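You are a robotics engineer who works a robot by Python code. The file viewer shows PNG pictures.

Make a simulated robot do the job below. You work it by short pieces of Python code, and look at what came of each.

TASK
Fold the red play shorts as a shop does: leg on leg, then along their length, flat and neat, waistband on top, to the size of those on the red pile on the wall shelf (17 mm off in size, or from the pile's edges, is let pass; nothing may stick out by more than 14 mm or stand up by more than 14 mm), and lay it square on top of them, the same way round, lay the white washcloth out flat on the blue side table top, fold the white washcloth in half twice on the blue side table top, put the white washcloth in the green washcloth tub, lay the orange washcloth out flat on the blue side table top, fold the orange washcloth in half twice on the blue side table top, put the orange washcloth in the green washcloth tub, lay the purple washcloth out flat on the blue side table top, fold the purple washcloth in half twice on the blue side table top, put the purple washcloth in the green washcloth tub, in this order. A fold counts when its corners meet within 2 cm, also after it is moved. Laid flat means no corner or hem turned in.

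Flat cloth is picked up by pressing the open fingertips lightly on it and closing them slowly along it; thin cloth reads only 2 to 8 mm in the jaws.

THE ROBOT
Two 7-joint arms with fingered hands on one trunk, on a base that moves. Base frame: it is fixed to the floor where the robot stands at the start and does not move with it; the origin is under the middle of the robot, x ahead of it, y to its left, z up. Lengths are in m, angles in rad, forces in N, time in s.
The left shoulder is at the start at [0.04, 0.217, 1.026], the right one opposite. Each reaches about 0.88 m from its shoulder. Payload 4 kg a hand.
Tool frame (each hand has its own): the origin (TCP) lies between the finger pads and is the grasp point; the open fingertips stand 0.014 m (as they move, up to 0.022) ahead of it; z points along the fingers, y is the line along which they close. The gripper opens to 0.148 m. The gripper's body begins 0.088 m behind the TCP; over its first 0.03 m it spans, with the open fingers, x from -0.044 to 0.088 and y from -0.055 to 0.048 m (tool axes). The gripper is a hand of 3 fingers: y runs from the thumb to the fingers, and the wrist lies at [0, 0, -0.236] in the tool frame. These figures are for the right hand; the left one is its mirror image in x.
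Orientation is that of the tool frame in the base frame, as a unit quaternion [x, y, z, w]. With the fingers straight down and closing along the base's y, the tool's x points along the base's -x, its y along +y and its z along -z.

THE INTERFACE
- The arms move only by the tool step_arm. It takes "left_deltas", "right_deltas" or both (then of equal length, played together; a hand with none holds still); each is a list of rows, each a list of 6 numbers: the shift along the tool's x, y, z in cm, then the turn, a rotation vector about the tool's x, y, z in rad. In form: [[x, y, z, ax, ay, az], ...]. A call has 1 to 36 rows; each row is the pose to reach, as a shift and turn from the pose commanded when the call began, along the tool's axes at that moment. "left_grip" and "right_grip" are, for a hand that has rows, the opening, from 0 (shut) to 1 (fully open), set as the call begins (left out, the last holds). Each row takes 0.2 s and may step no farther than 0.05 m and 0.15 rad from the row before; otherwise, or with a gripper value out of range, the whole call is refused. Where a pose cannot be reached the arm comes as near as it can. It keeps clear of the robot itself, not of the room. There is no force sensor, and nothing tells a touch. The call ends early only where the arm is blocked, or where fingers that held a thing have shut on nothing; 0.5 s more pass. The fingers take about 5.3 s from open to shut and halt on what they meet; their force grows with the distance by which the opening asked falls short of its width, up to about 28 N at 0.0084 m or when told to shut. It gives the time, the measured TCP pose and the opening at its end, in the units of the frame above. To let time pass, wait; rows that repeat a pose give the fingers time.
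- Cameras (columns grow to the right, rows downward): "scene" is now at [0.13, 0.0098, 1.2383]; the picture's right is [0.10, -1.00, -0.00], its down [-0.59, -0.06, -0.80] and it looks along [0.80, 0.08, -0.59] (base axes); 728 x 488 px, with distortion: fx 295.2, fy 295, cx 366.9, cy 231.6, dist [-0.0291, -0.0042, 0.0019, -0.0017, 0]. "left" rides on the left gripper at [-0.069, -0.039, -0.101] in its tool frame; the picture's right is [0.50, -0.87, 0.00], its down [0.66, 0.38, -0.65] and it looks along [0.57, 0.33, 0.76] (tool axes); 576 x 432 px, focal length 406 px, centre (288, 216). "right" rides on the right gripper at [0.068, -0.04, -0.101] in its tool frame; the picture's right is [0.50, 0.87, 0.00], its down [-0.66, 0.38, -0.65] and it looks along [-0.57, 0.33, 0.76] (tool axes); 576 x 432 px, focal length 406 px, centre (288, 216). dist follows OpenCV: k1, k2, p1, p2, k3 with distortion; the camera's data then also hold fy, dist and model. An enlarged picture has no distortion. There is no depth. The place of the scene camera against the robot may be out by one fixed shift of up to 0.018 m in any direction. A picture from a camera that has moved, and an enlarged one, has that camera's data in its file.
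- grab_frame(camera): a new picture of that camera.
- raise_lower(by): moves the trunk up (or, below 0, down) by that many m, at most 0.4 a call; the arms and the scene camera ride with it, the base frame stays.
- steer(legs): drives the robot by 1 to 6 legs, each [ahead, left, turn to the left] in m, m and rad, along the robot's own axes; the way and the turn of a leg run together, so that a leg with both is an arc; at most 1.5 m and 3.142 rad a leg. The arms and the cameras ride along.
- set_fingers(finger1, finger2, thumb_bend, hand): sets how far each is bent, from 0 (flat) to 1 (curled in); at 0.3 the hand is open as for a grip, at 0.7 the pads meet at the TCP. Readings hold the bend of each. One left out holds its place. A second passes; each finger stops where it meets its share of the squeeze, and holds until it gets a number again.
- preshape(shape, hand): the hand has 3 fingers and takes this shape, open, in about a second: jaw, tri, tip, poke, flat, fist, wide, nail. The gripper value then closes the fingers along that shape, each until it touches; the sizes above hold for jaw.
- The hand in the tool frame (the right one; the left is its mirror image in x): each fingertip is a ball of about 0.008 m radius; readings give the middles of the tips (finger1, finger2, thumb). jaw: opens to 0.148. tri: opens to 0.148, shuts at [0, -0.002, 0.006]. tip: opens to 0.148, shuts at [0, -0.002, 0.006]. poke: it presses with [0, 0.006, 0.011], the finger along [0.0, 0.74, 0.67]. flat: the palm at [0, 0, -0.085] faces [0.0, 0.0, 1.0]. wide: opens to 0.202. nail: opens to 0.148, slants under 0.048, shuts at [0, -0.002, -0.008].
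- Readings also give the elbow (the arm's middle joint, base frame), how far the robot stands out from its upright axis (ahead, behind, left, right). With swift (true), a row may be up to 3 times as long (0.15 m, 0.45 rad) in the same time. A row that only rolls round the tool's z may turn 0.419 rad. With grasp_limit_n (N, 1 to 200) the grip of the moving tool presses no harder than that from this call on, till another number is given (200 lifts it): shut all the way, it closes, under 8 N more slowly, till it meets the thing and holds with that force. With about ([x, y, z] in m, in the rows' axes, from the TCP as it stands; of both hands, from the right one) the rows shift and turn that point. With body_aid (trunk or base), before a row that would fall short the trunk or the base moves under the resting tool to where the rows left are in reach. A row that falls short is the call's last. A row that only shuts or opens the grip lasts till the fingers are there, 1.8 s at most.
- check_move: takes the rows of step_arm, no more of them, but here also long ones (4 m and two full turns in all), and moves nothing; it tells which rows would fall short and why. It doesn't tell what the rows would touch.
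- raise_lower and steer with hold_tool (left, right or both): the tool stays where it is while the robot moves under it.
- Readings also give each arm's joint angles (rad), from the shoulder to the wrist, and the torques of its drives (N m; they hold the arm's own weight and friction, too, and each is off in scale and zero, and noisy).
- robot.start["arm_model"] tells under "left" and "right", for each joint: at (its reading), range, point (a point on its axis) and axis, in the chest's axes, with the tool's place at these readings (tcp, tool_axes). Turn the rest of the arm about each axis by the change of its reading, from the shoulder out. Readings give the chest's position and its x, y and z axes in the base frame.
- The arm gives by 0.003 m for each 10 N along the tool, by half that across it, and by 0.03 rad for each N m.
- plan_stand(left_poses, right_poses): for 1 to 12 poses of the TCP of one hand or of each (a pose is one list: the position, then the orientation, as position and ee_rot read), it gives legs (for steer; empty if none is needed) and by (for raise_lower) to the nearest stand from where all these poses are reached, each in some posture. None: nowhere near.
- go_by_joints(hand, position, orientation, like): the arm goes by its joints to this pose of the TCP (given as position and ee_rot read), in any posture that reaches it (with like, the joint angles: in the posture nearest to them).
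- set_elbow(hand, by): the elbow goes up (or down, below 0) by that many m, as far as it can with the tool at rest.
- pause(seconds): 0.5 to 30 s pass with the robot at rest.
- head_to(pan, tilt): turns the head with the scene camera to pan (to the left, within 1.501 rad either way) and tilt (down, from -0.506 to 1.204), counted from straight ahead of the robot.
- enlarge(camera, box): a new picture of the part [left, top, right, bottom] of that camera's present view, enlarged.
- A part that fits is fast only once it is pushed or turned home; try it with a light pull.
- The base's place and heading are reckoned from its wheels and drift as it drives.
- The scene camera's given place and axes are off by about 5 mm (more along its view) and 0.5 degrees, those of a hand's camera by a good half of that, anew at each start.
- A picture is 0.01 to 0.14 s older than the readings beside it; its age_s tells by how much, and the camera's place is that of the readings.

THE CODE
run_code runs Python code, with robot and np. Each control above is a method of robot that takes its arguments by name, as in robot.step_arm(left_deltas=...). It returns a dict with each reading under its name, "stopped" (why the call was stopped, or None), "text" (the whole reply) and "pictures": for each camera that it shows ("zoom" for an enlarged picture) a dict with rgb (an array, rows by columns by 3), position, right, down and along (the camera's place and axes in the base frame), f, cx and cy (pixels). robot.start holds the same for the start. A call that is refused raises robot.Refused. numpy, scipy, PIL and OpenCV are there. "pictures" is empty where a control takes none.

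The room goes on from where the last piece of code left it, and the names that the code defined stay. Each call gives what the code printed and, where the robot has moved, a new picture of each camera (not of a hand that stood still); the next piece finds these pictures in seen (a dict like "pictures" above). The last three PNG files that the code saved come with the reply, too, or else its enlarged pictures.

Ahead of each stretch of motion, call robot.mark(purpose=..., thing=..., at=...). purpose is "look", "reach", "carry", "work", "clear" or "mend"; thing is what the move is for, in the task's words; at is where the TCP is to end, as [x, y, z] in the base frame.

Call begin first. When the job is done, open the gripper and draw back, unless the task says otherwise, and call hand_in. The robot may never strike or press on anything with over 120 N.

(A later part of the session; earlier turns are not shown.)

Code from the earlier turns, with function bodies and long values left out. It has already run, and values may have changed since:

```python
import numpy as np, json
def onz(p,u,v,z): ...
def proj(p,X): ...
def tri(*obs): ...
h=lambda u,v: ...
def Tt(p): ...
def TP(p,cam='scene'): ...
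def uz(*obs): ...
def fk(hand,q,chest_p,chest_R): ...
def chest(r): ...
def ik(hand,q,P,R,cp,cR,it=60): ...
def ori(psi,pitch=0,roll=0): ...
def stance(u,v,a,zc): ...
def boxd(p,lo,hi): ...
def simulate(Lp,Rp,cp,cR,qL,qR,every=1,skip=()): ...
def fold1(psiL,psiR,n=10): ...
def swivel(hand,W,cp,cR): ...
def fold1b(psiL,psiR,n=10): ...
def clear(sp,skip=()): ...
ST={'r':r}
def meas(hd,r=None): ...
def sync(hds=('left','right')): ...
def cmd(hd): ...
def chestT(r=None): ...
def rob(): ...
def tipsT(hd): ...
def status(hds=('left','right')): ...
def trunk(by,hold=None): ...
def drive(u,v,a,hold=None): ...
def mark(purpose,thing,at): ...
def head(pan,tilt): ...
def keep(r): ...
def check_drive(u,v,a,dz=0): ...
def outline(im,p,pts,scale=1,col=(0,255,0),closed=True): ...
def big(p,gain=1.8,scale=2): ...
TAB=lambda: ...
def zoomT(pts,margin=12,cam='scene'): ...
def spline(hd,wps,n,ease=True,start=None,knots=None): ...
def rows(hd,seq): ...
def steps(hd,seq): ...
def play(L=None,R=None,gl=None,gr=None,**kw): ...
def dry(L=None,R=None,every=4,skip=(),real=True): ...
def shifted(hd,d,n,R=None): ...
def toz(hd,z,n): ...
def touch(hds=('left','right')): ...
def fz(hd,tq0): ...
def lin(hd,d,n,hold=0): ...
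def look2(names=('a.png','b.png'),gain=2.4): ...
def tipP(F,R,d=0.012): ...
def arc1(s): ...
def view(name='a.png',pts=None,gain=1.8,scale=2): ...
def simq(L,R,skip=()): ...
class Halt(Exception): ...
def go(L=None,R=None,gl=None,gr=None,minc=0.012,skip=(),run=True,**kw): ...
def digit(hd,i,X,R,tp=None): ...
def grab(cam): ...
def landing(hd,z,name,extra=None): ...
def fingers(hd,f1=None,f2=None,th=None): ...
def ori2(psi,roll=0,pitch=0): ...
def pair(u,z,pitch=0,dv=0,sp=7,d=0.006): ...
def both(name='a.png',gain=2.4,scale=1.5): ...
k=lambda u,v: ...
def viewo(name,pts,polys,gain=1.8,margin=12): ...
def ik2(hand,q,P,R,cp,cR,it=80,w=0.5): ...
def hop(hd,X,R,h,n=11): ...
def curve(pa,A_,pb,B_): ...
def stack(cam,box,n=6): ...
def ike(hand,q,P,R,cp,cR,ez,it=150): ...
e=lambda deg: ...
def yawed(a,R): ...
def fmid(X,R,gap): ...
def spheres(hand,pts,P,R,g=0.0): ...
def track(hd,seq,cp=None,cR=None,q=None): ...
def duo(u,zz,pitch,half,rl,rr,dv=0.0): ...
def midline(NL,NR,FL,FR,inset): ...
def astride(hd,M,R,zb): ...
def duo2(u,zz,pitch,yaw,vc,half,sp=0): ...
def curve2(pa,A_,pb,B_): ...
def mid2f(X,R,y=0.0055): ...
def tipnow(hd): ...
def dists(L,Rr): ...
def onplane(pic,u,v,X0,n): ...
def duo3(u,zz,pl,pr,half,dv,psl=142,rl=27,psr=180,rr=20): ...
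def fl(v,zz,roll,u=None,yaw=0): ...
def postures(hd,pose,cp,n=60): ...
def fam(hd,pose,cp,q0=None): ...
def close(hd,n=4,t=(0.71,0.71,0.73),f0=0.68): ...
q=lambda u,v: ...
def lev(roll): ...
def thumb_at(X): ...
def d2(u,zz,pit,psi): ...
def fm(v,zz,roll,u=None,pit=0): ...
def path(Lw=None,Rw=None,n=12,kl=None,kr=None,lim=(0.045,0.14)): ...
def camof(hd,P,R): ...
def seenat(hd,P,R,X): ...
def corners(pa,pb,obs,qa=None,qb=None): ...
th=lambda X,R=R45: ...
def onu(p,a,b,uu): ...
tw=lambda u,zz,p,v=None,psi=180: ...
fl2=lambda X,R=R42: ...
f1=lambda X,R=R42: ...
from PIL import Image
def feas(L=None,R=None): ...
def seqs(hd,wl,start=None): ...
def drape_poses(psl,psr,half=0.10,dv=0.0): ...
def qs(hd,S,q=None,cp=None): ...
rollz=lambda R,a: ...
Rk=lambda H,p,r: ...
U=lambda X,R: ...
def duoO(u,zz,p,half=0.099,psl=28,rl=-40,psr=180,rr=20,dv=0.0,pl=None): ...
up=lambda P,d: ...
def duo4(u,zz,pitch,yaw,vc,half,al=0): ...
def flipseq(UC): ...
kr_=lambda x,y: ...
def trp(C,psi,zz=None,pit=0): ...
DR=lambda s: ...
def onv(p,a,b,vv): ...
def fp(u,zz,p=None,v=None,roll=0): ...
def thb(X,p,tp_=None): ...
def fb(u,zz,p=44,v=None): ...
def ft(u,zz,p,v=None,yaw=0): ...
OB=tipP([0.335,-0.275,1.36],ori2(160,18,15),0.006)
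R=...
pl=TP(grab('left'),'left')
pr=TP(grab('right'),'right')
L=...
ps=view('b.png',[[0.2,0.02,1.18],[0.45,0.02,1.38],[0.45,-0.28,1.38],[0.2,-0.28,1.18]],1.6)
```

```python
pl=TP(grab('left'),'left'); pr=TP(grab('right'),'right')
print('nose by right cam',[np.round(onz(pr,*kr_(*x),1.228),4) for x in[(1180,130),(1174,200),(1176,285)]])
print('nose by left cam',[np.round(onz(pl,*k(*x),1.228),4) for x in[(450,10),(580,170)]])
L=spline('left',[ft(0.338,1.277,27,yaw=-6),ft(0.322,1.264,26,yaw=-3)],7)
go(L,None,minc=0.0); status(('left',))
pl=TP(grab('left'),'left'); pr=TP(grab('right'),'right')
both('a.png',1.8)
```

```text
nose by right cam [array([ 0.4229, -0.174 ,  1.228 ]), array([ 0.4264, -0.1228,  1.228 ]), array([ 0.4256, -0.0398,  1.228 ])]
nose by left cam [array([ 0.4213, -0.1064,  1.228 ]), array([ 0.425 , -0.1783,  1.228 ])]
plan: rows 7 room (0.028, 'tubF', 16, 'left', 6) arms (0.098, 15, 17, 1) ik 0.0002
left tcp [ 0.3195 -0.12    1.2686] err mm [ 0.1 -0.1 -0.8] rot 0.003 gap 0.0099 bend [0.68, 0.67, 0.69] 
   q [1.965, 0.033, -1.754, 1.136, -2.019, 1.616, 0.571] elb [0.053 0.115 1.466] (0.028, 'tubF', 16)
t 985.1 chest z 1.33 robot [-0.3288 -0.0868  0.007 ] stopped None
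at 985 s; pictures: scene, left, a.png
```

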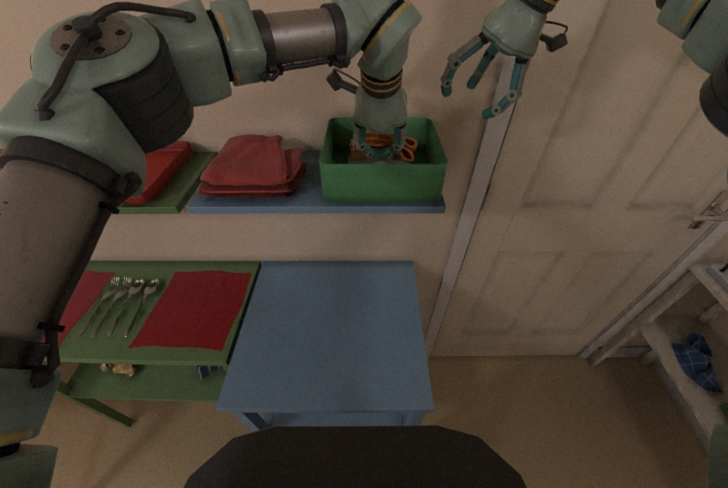

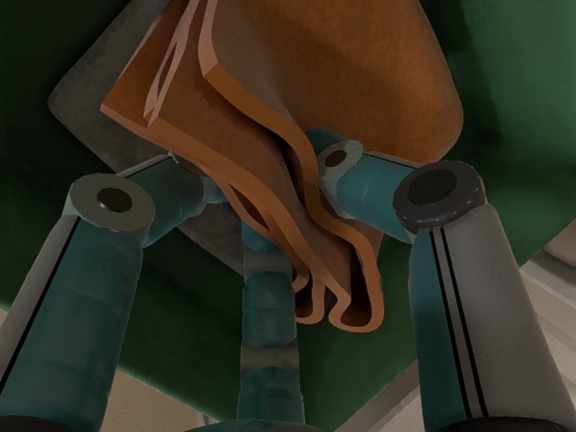

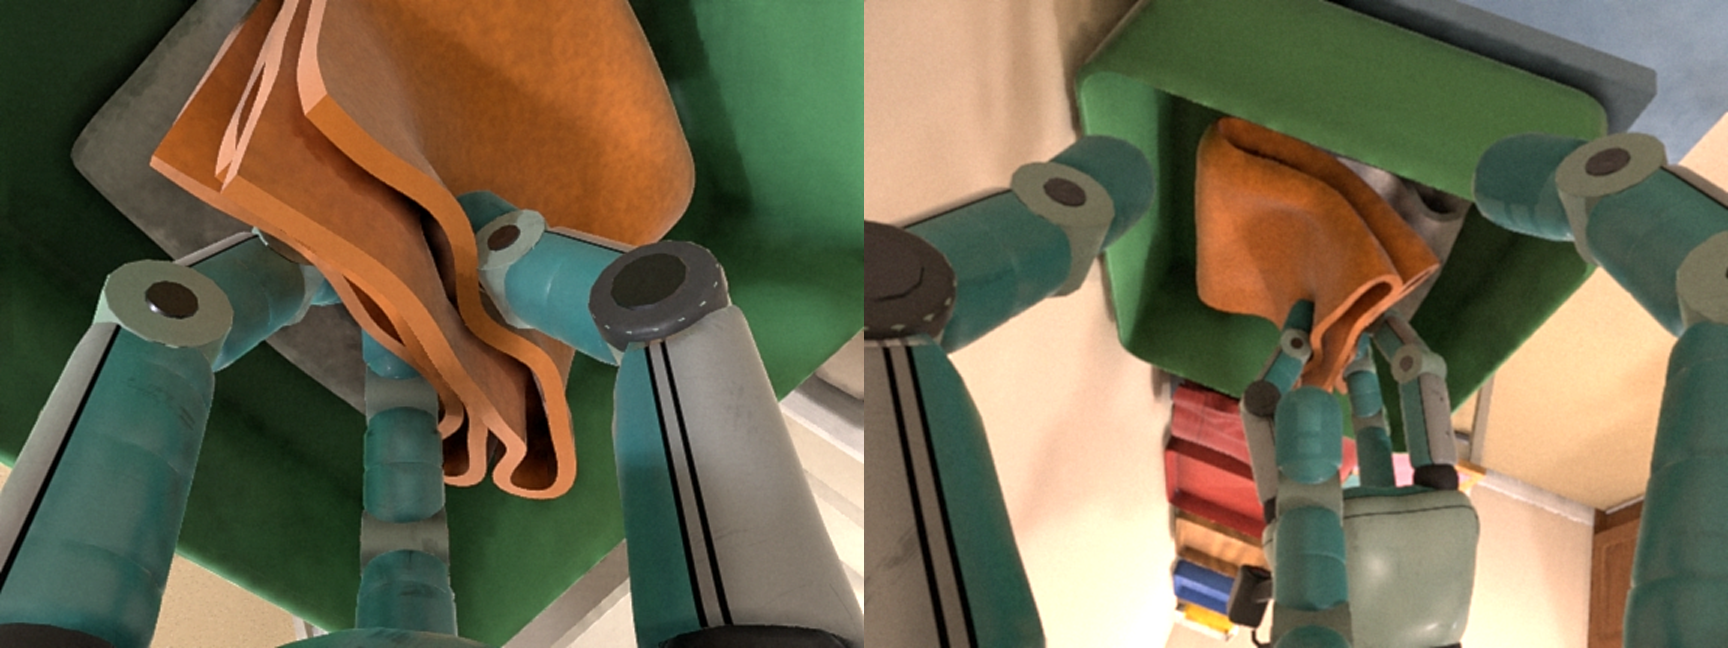

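```python
print('nose by right cam',[np.round(onz(pr,*kr_(*x),1.228),4) for x in[(1202,138),(1196,200),(1198,285)]])
print('nose by left cam',[np.round(onz(pl,*k(*x),1.228),4) for x in[(635,10),(690,150)]])
print('white near-left',np.round(onz(pl,*k(72,155),1.213),4),'near edge',np.round(onz(pl,*k(350,402),1.21),4),'left edge',np.round(onz(pl,*k(180,10),1.213),4))
print('white tube end',np.round(onz(pr,*kr_(1463,205),1.21),4))
```

```text
nose by right cam [array([ 0.4115, -0.1739,  1.228 ]), array([ 0.4135, -0.1292,  1.228 ]), array([ 0.41  , -0.0493,  1.228 ])]
nose by left cam [array([ 0.4166, -0.1236,  1.228 ]), array([ 0.4172, -0.173 ,  1.228 ])]
white near-left [ 0.2797 -0.0636  1.213 ] near edge [ 0.2795 -0.1725  1.21  ] left edge [ 0.3215 -0.0558  1.213 ]
white tube end [ 0.2819 -0.1735  1.21  ]
at 985 s; pictures: none, as the robot has not moved
```

```python
L=spline('left',[ft(0.319,1.250,32,yaw=-1)],4)
go(L,None,minc=0.0)
mark('clear','orange washcloth',[0.27,-0.12,1.31])
fingers('left',0.685,0.685,0.58); fingers('left',None,None,0.48)
status(('left',)); print(tipsT('left'))
pl=TP(grab('left'),'left'); pr=TP(grab('right'),'right')
both('a.png',2.0)
```

```text
plan: rows 4 room (0.01, 'tubF', 16, 'left', 3) arms (0.101, 15, 17, 0) ik 0.0002
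left tcp [ 0.3158 -0.1196  1.2544] err mm [-0.   0.3 -0.7] rot 0.003 gap 0.0405 bend [0.68, 0.68, 0.48] 
   q [1.955, 0.073, -1.775, 1.311, -2.143, 1.553, 0.792] elb [0.054 0.129 1.462] (0.009, 'tubF', 16)
t 988.8 chest z 1.33 robot [-0.3288 -0.0868  0.007 ] stopped None
[[ 0.314  -0.11    1.2462]
 [ 0.3139 -0.1297  1.2454]
 [ 0.3603 -0.1204  1.2749]]
at 989 s; pictures: scene, left, a.png
```

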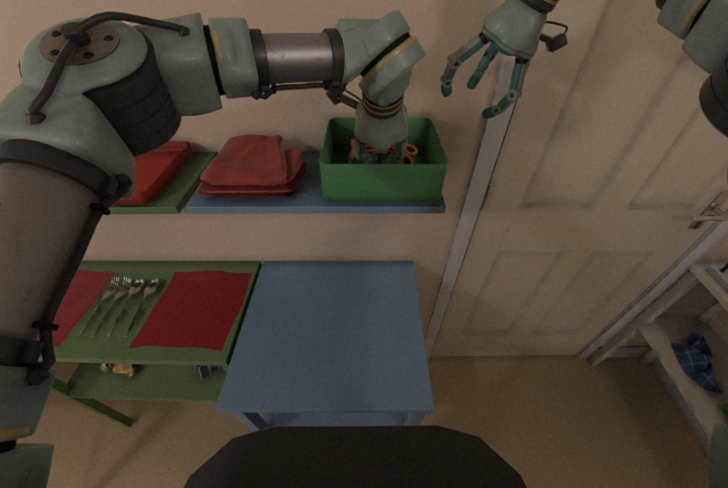

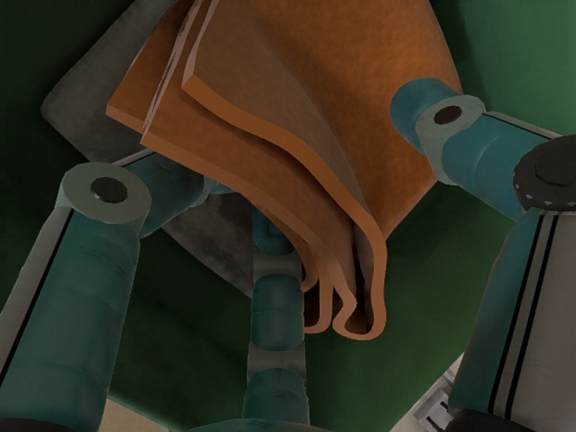

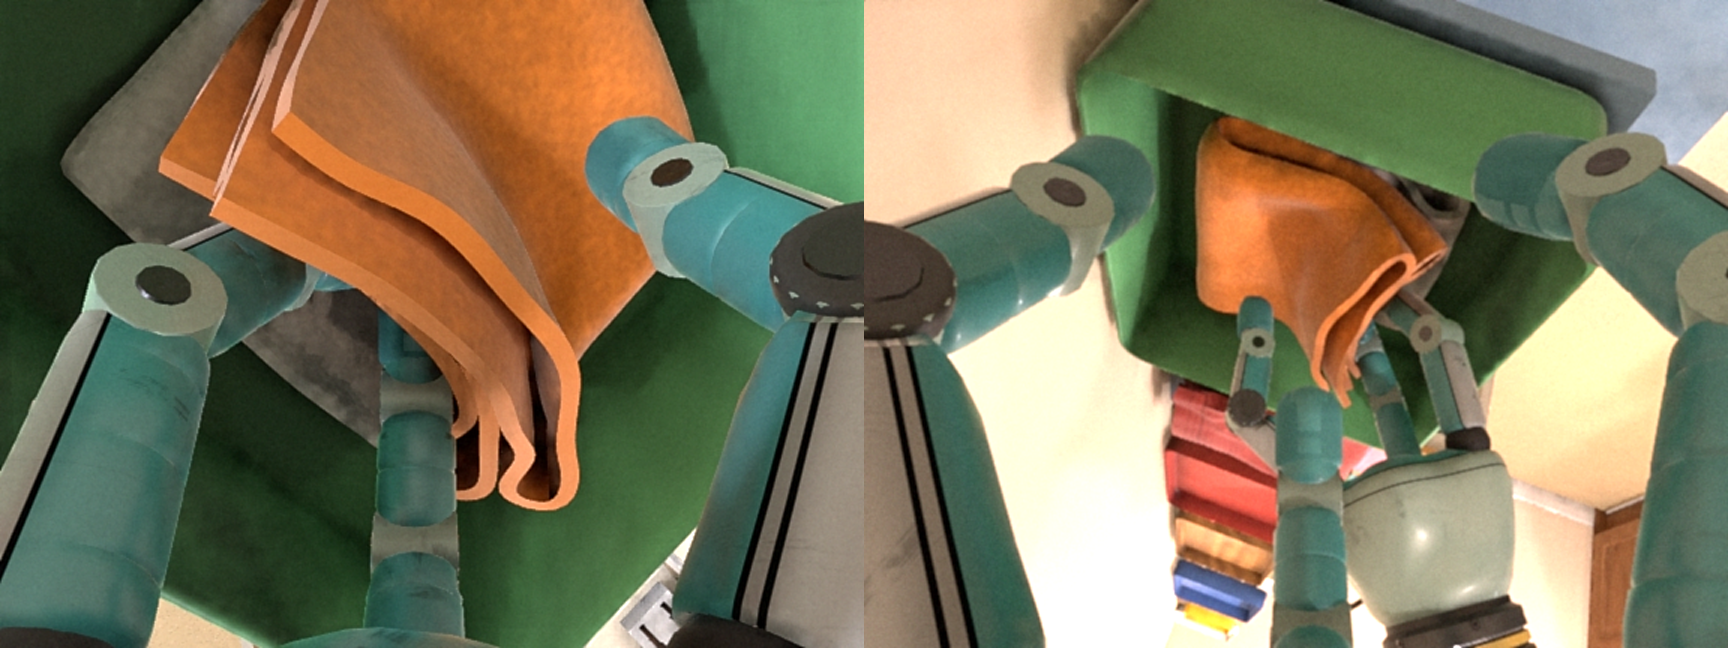

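```python
L=spline('left',[ft(0.306,1.248,24,yaw=-1),ft(0.294,1.249,14,yaw=0)],7)
go(L,None,minc=-0.004); touch(('left',))
pl=TP(grab('left'),'left'); pr=TP(grab('right'),'right')
both('a.png',2.0)
print('front rim',[np.round(onz(ps,*h(x,607),1.274),4) for x in(600,800)])
ps=view('b.png',[[0.2,0.02,1.18],[0.45,0.02,1.38],[0.45,-0.28,1.38],[0.2,-0.28,1.18]],1.6)
print('front rim',[np.round(onz(ps,*h(x,607),1.274),4) for x in(600,800)])
```

```text
plan: rows 7 room (0.008, 'tubF', 16, 'left', 1) arms (0.1, 12, 15, 6) ik 0.0002
  left zc 1.2548 err [ 0.3 -0.  -0.7] rot [-0.     0.    -0.004] tips z [1.2469 1.2461 1.2598] gap 0.0405 tq [20.67, 1.35, 5.08, -2.96, -0.08]
front rim [array([ 0.2442, -0.0862,  1.274 ]), array([ 0.2442, -0.1522,  1.274 ])]
front rim [array([ 0.2442, -0.0856,  1.274 ]), array([ 0.2442, -0.1516,  1.274 ])]
at 991 s; pictures: scene, left, a.png, b.png
```

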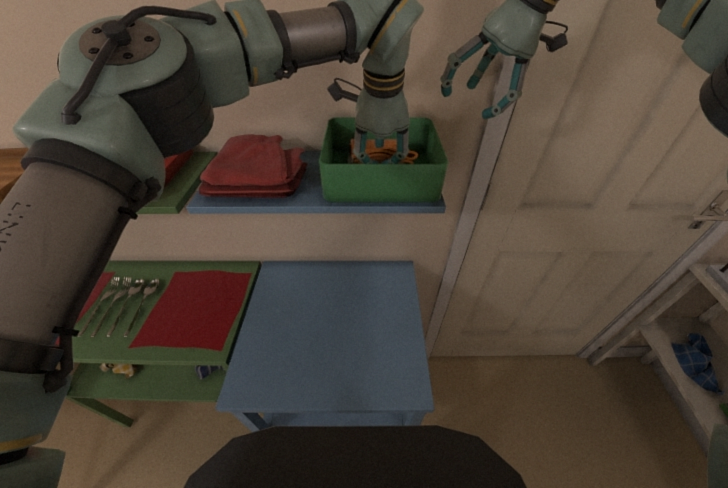

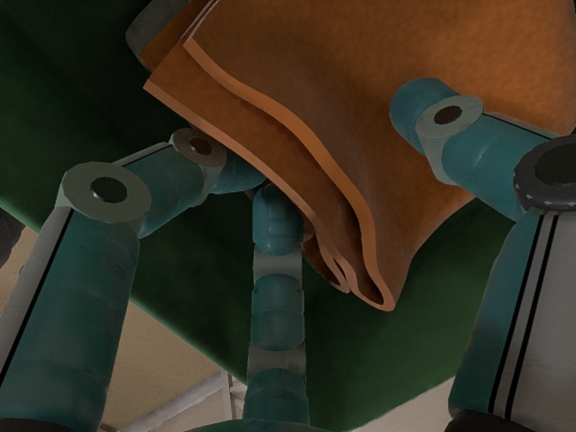

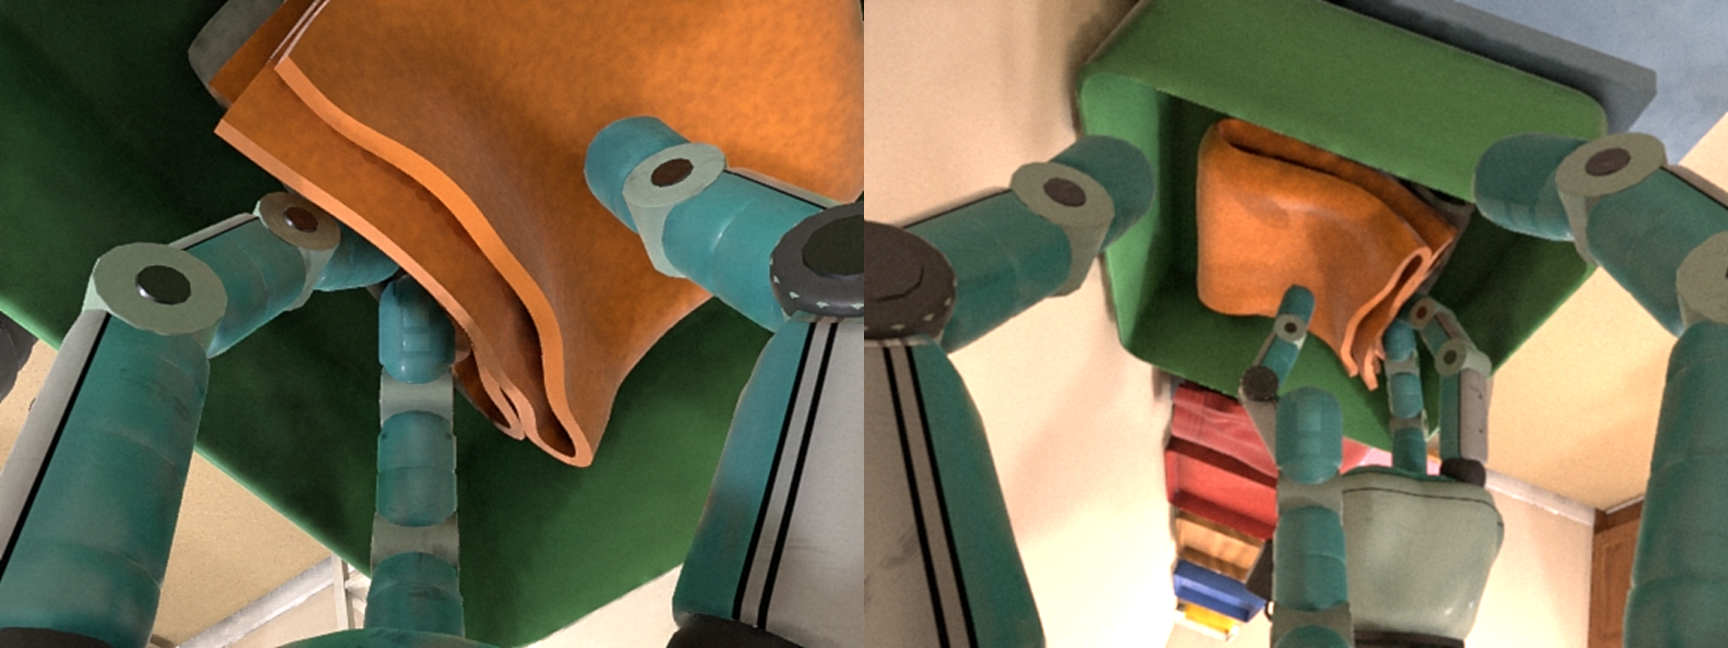

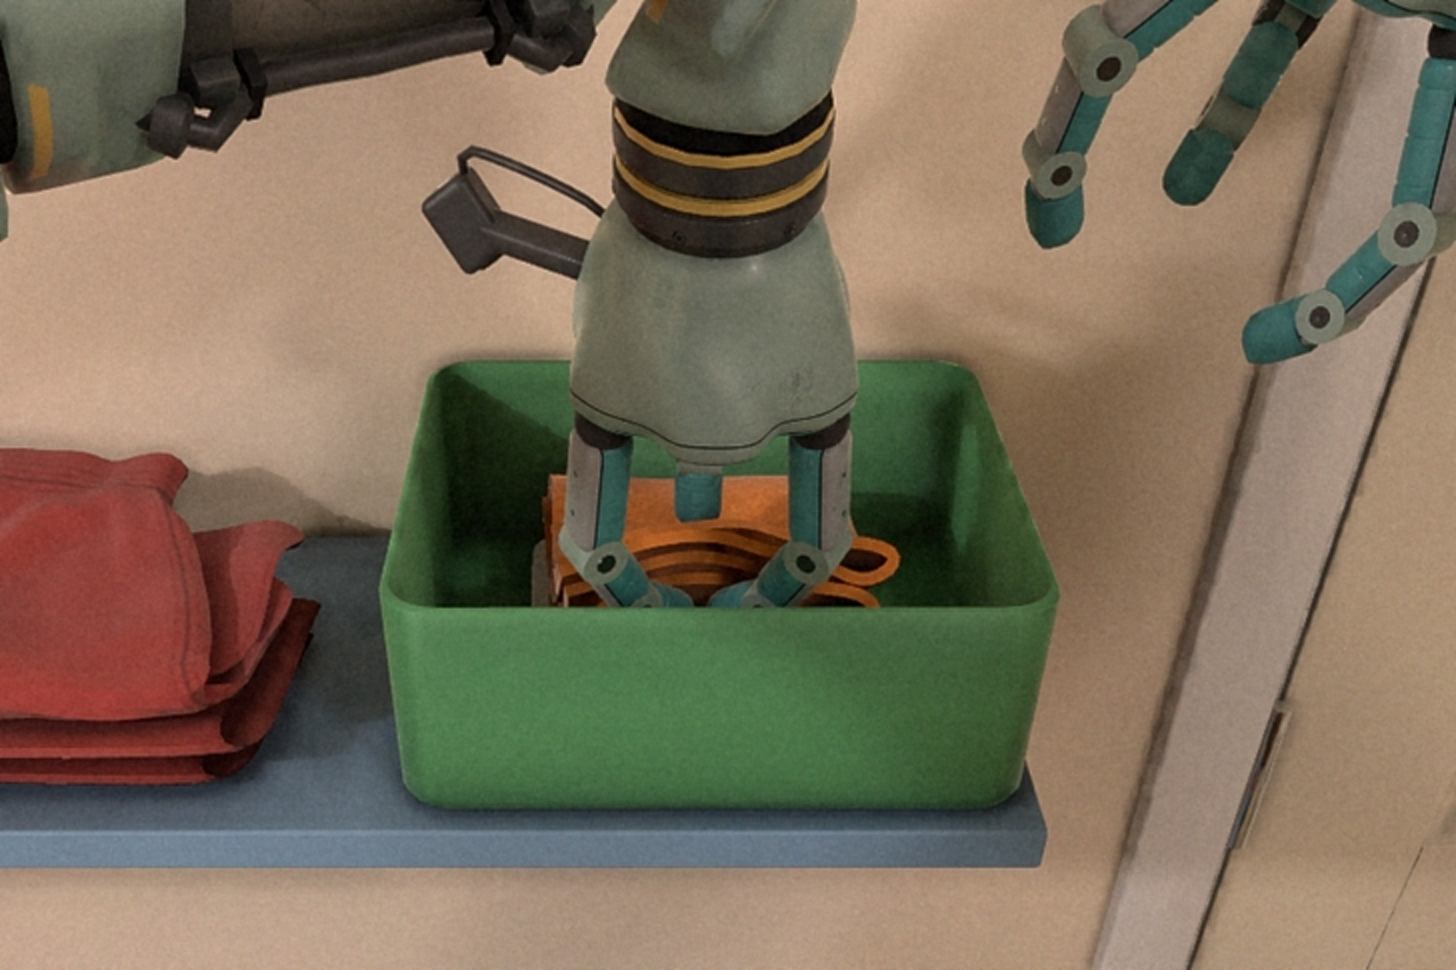

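```python
P,Rm=meas('left')
for x,vv in[((1432,300),-0.140),((1464,335),-0.158),((1487,362),-0.160),((1490,400),-0.158),((1488,450),-0.155)]:
    X=onv(pr,*kr_(*x),vv); print(np.round(X,4),np.round(Rm.T@(X-P),4))
pz=stack('right',[300,140,440,290],5); Image.fromarray(big(pz,2.0,2)).save('a.png')
print('rim in right cam',[np.round(onz(pr,*kr_(*x),1.274),4) for x in[(1470,392),(1590,268)]])
```

```text
[ 0.2786 -0.14    1.2453] [0.02   0.0159 0.0051]
[ 0.2645 -0.158   1.2724] [ 0.0381  0.023  -0.0246]
[ 0.2526 -0.16    1.2836] [ 0.0401  0.0318 -0.0383]
[ 0.2479 -0.158   1.3004] [ 0.0381  0.0323 -0.0557]
[ 0.2443 -0.155   1.3219] [ 0.0352  0.0306 -0.0775]
rim in right cam [array([ 0.2433, -0.1159,  1.274 ]), array([ 0.2438, -0.2244,  1.274 ])]
at 991 s; pictures: a.png
```

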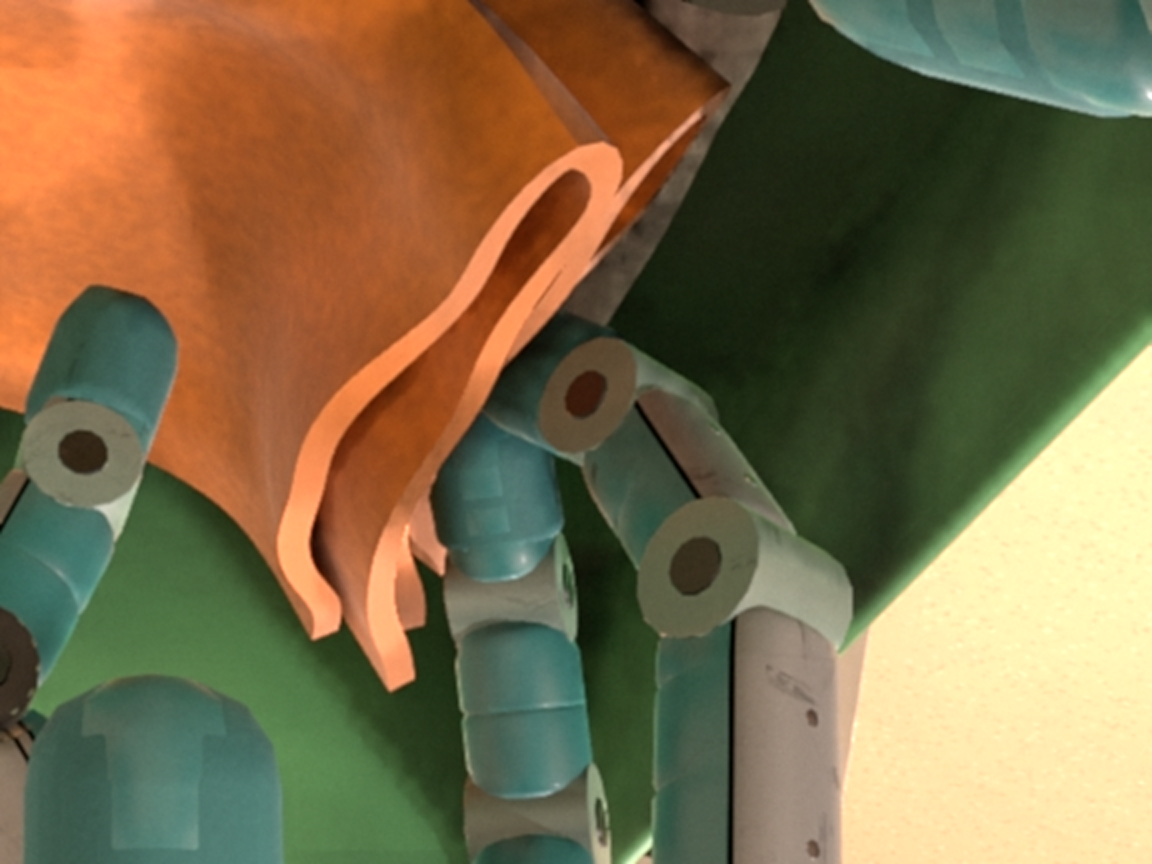

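```python
L=spline('left',[ft(0.2835,1.253,8),ft(0.276,1.267,8),ft(0.262,1.286,10),ft(0.258,1.31,14,-0.112)],12)
go(L,None,minc=-0.01); touch(('left',))
pl=TP(grab('left'),'left'); pr=TP(grab('right'),'right')
both('a.png',2.0)
ps=view('b.png',[[0.2,0.02,1.18],[0.45,0.02,1.38],[0.45,-0.28,1.38],[0.2,-0.28,1.18]],1.6)
```

```text
plan: rows 12 room (0.003, 'tubF', 17, 'left', 5) arms (0.097, 12, 15, 2) ik 0.0002
  left zc 1.3158 err [-0. -0. -0.] rot [ 0.002  0.001 -0.003] tips z [1.3087 1.3078 1.3215] gap 0.0405 tq [19.08, 2.2, 5.16, -3.22, -0.11]
at 993 s; pictures: scene, left, a.png, b.png
```

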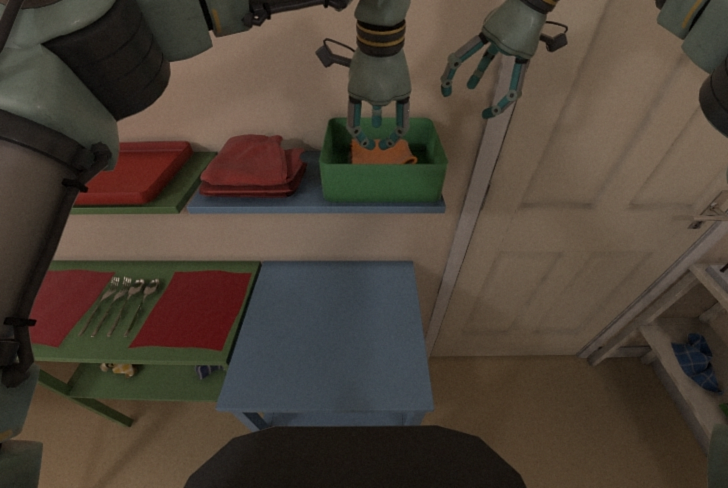

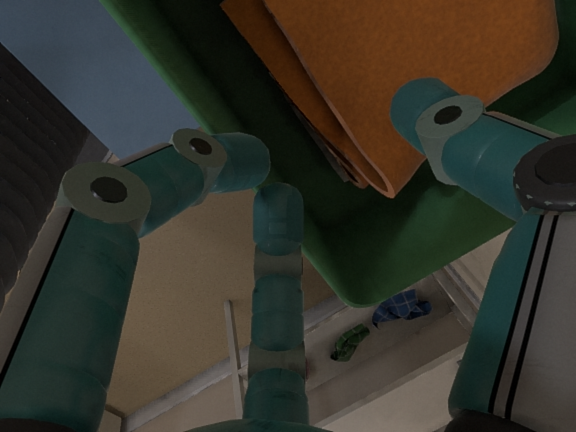

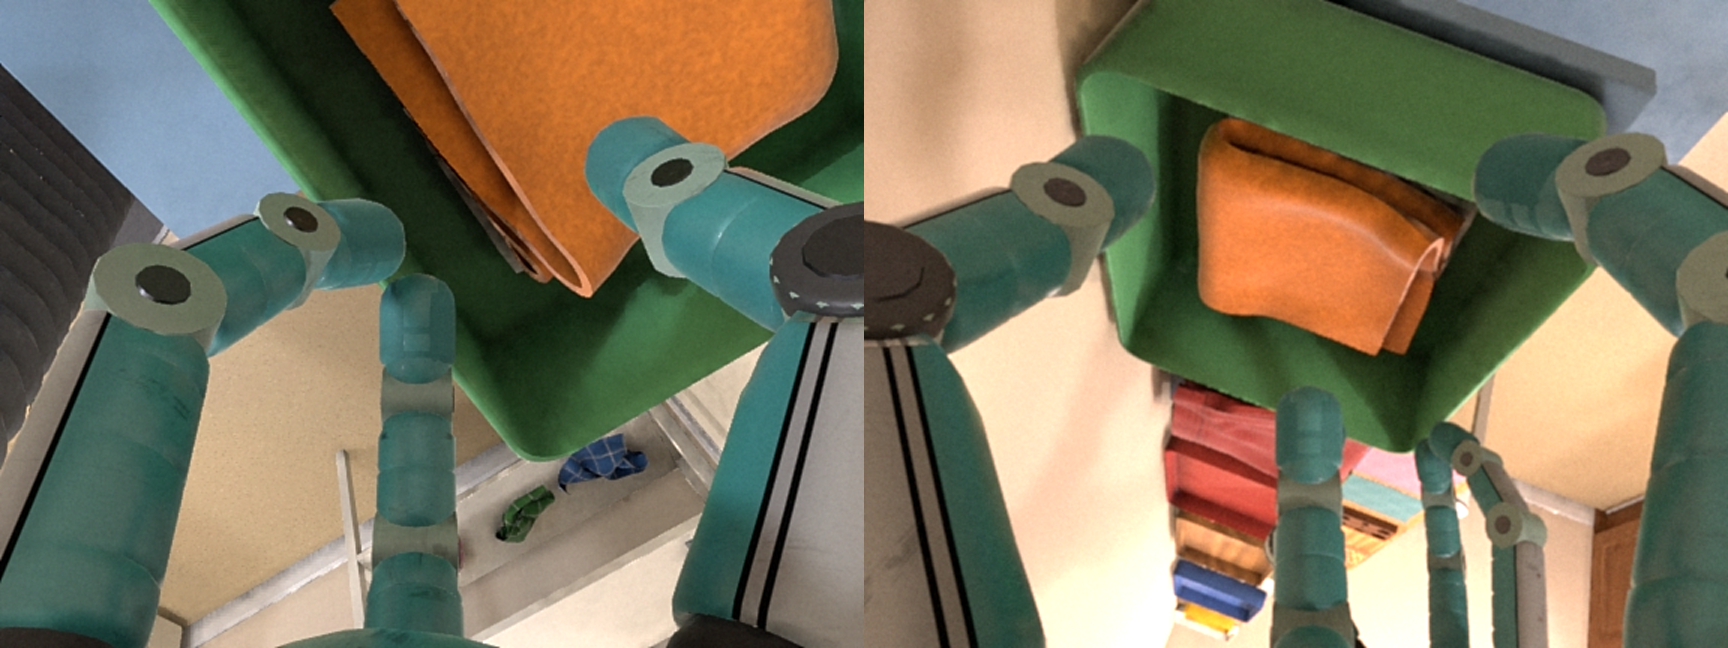

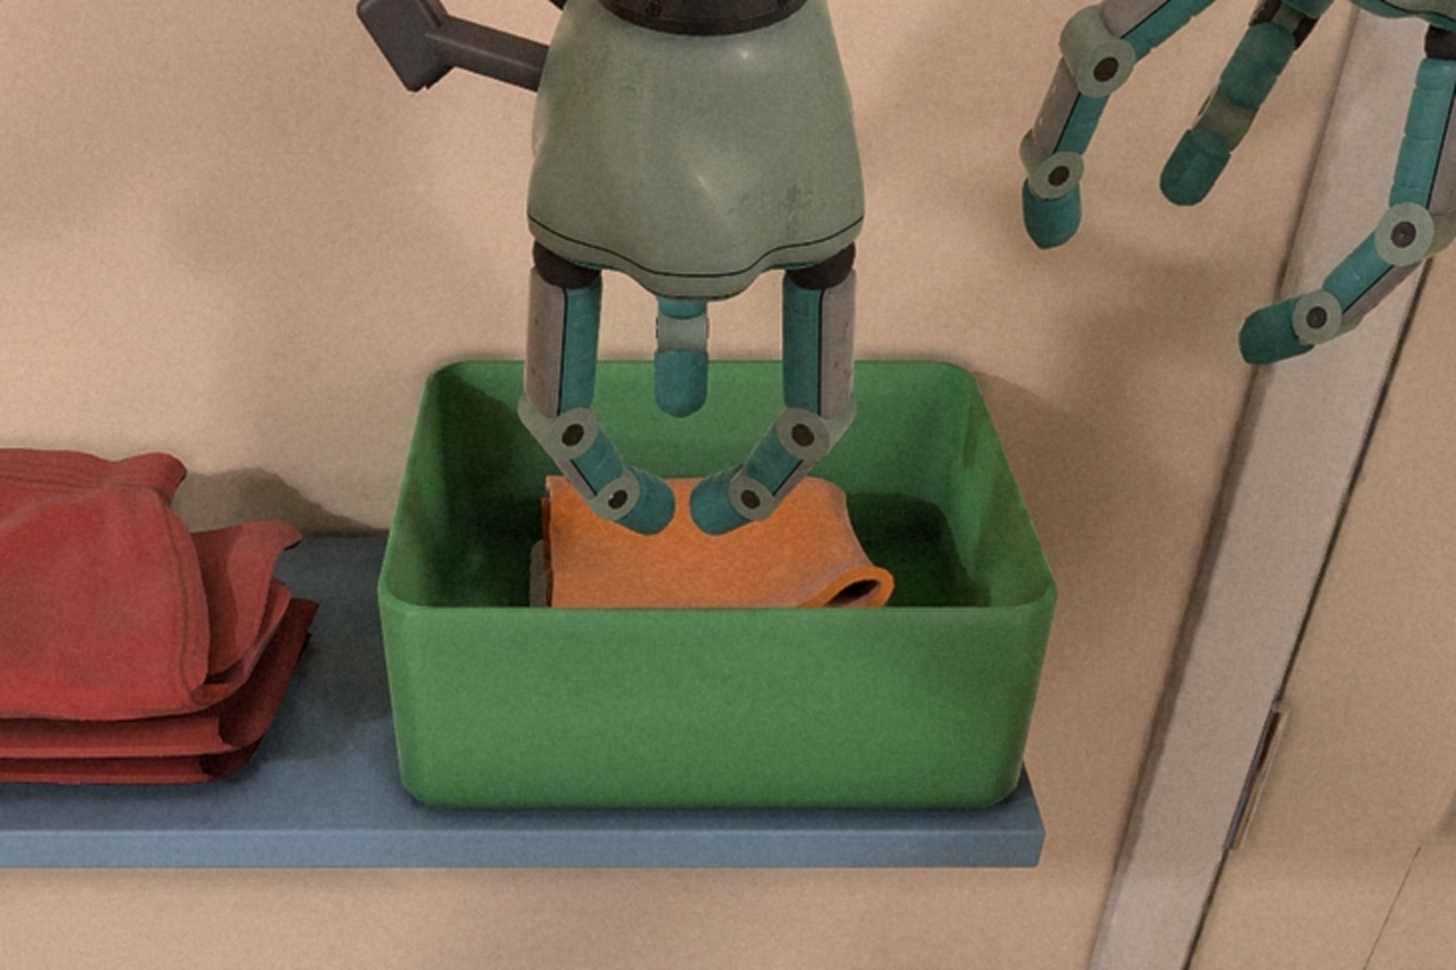

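```python
X=np.array([0.285,-0.064,1.235])
for pos,o in [([0.25,-0.07,1.31],(180,-5,18)),([0.245,-0.06,1.31],(185,-10,22)),([0.235,-0.06,1.31],(190,-10,25)),([0.24,-0.05,1.305],(190,-15,25))]:
    O=tipP(pos,ori2(*o),0.006); print(pos,o,seenat('left',*O,X))
```

```text
[0.25, -0.07, 1.31] (180, -5, 18) (array([0.257, 0.008, 1.418]), array([292.,  52.]))
[0.245, -0.06, 1.31] (185, -10, 22) (array([0.242, 0.029, 1.409]), array([295.,  57.]))
[0.235, -0.06, 1.31] (190, -10, 25) (array([0.221, 0.032, 1.405]), array([306.,  49.]))
[0.24, -0.05, 1.305] (190, -15, 25) (array([0.229, 0.05 , 1.393]), array([304.,  62.]))
at 993 s; pictures: none, as the robot has not moved
```

```python
mark('look','orange washcloth',[0.243,-0.058,1.31])
L,R=path([tipP([0.243,-0.058,1.305],ori2(187,-12,24),0.006)],None,6)
go(L,None); 
pl=TP(grab('left'),'left'); c=proj(pl,[X])[0]; print(c)
pz=stack('left',[c[0]-64,max(0,c[1]-48),c[0]+64,max(0,c[1]-48)+96],6); Image.fromarray(big(pz,2.6,2)).save('a.png')
pr=TP(grab('right'),'right'); c=proj(pr,[X])[0]; print(c)
pz2=stack('right',[c[0]-48,c[1]-36,c[0]+48,c[1]+36],6); Image.fromarray(big(pz2,2.0,2)).save('b.png')
```

```text
plan: rows 6 room (0.025, 'tubF', 17, 'left', 4) arms (0.123, 15, 16, 0) ik 0.0002
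[289.173   54.6471]
[345.761  232.3912]
at 996 s; pictures: scene, left, a.png, b.png
```

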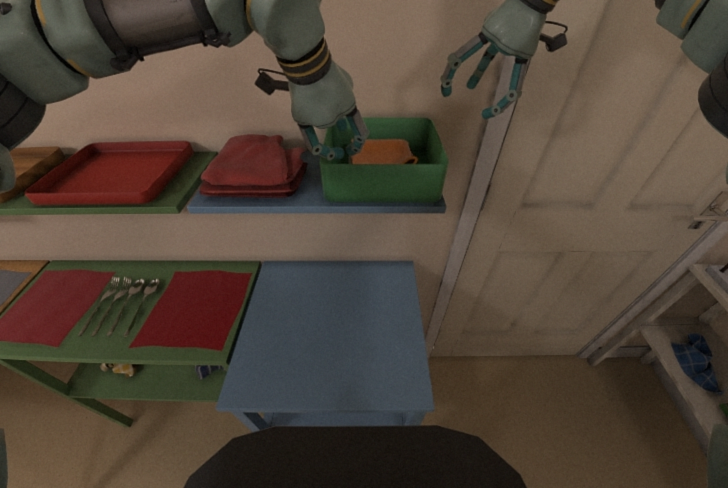

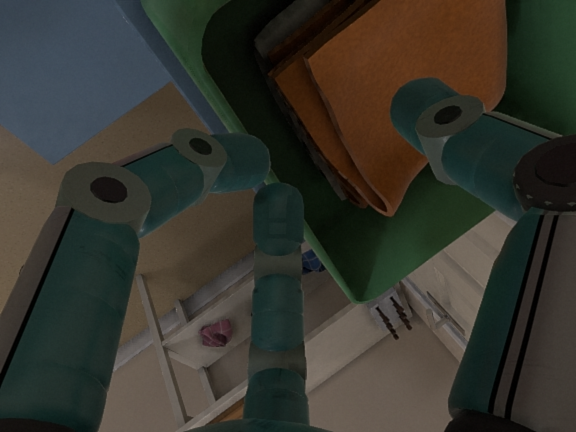

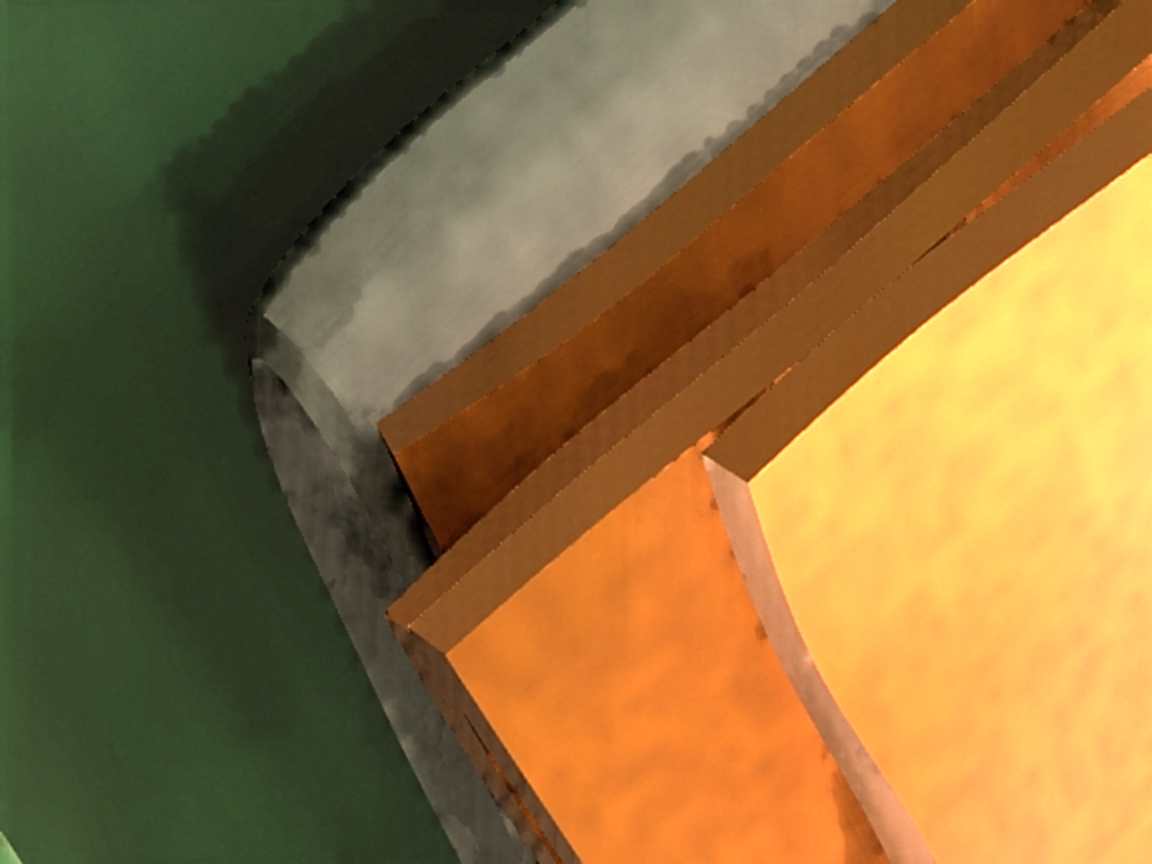

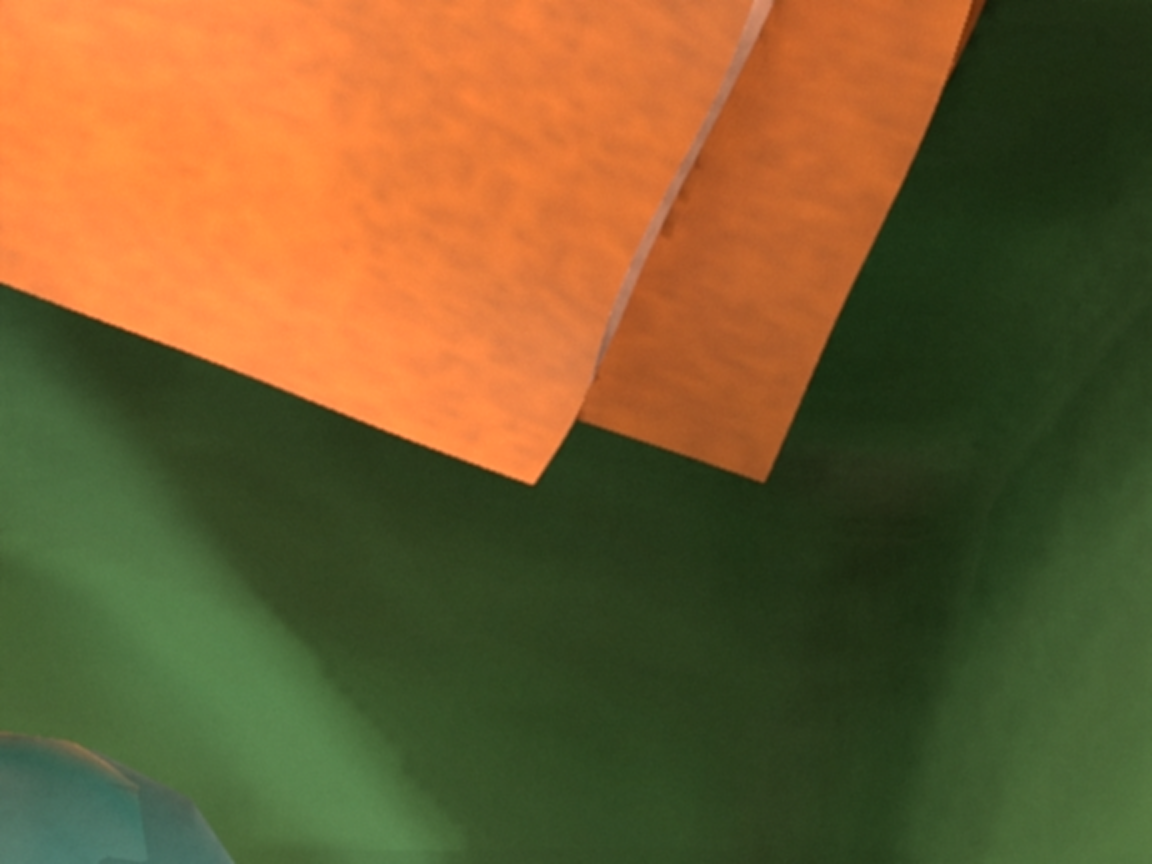

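```python
C=corners(pz,pz2,{3:([(447,654)],[(766,482)]),4:([(749,483)],[(535,485)])},h,h)
for nm,x,dz in[(1,(395,455),(-0.0085,-0.012)),(2,(410,628),(-0.004,))]:
    for d in dz:
        Xc=onz(pz,*h(*x),C[3][2]+d); print(nm,np.round(Xc,4),'to 4: %.1f / %.1f'%(1000*np.linalg.norm((Xc-C[4])[:2]),1000*np.linalg.norm(Xc-C[4])),'to 3: %.1f'%(1000*np.linalg.norm(Xc-C[3])))
print(pz['position'])
```

```text
3 [ 0.2725 -0.069   1.2366] [[0.2725, -0.069, 1.2366]] [0.001]
4 [ 0.289  -0.067   1.2429] [[0.289, -0.067, 1.2429]] [0.0009]
3 4 horizontal 16.6 3D 17.8
1 [ 0.2776 -0.0627  1.2281] to 4: 12.2 / 19.2 to 3: 11.7
1 [ 0.2784 -0.0647  1.2246] to 4: 10.9 / 21.3 to 3: 14.0
2 [ 0.2732 -0.0688  1.2326] to 4: 15.9 / 18.9 to 3: 4.1
[0.2373 0.0354 1.4038]
at 996 s; pictures: none, as the robot has not moved
```

```python
pzl=stack('left',[250,0,450,150],5); Image.fromarray(big(pzl,2.6,2)).save('a.png')
pzr=stack('right',[215,110,415,260],5); Image.fromarray(big(pzr,1.8,2)).save('b.png')
```

```text
at 996 s; pictures: a.png, b.png
```

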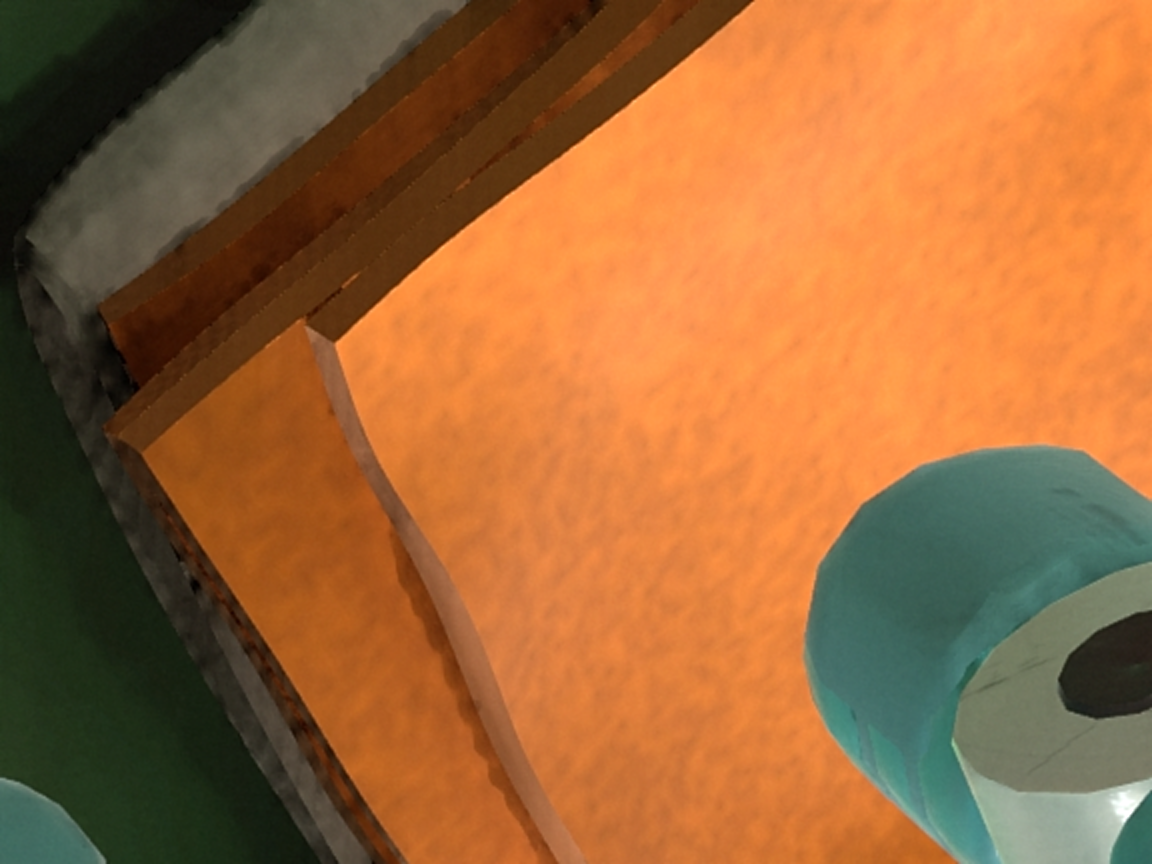

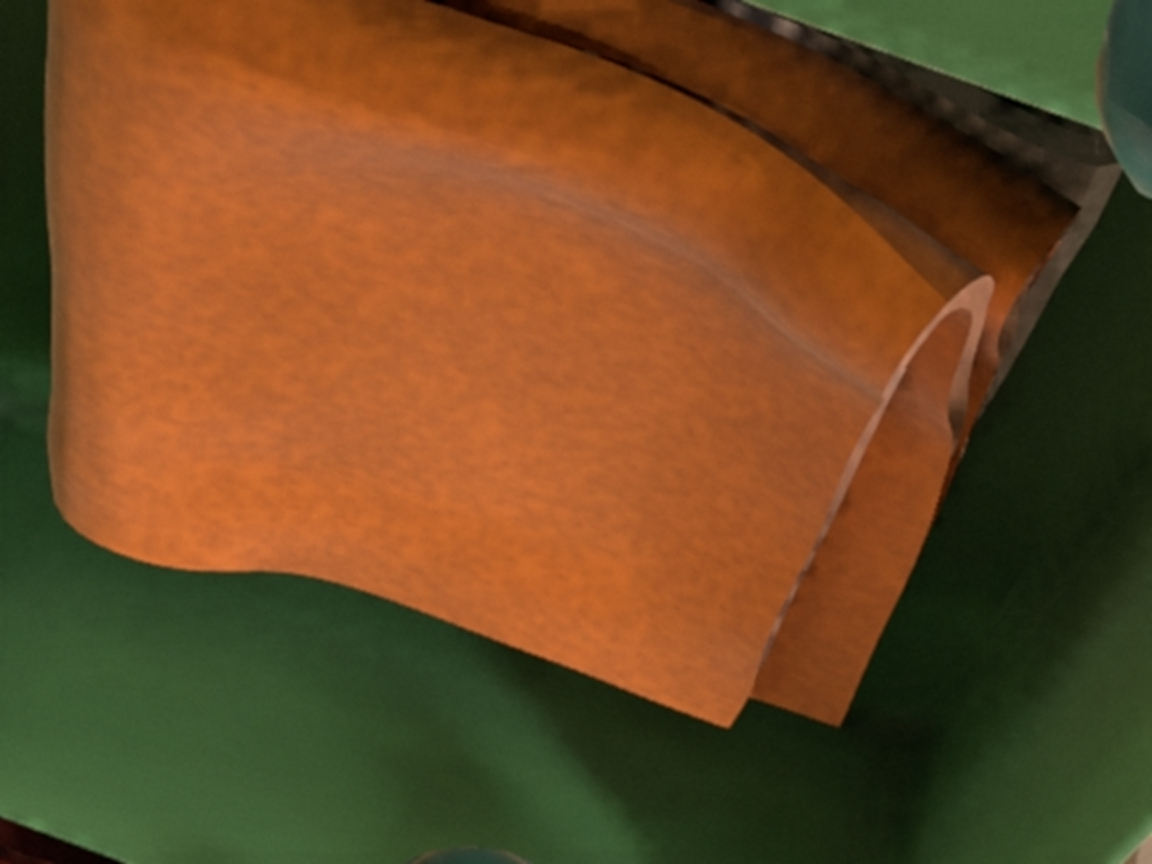

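```python
print('left edge'); _=curve2(pzl,[h(*x) for x in[(336,343),(450,240),(600,122),(750,3)]],pzr,[h(*x) for x in[(730,728),(600,678),(450,622),(330,580),(270,572),(180,570),(100,548)]])
print('near hem'); _=curve2(pzl,[h(*x) for x in[(368,442),(412,520),(470,620),(510,715),(580,855)]],pzr,[h(*x) for x in[(730,728),(760,668),(800,572),(840,478),(880,402),(930,325)]])
print([np.round(onv(pzr,*h(*x),-0.067),4) for x in[(450,622),(330,580),(270,572),(180,570),(100,548),(55,490)]])
```

```text
left edge
[167.8 171.2] (array([ 0.2903, -0.0671,  1.2425]), [0.0001, 0.0001])
[224.8 119.8] (array([ 0.3022, -0.0661,  1.2417]), [0.0, 0.0])
[299.8  60.8] (array([ 0.3173, -0.0655,  1.2412]), [0.0001, 0.0001])
[374.8   1.2] (array([ 0.3325, -0.0649,  1.2407]), [0.0001, 0.0001])
near hem
[183.8 220.8] (array([ 0.2887, -0.0748,  1.2448]), [0.0, 0.0])
[205.8 259.8] (array([ 0.2893, -0.0825,  1.2463]), [0.0, 0.0])
[234.8 309.8] (array([ 0.29  , -0.0929,  1.2485]), [0.0, 0.0])
[254.8 357.2] (array([ 0.2907, -0.1059,  1.2469]), [0.0, 0.0])
[289.8 427.2] (array([ 0.2922, -0.1262,  1.2466]), [0.0, 0.0])
[array([ 0.3356, -0.067 ,  1.242 ]), array([ 0.3559, -0.067 ,  1.2424]), array([ 0.3652, -0.067 ,  1.2448]), array([ 0.3784, -0.067 ,  1.2503]), array([ 0.3914, -0.067 ,  1.2516]), array([ 0.402 , -0.067 ,  1.2444])]
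at 996 s; pictures: none, as the robot has not moved
```

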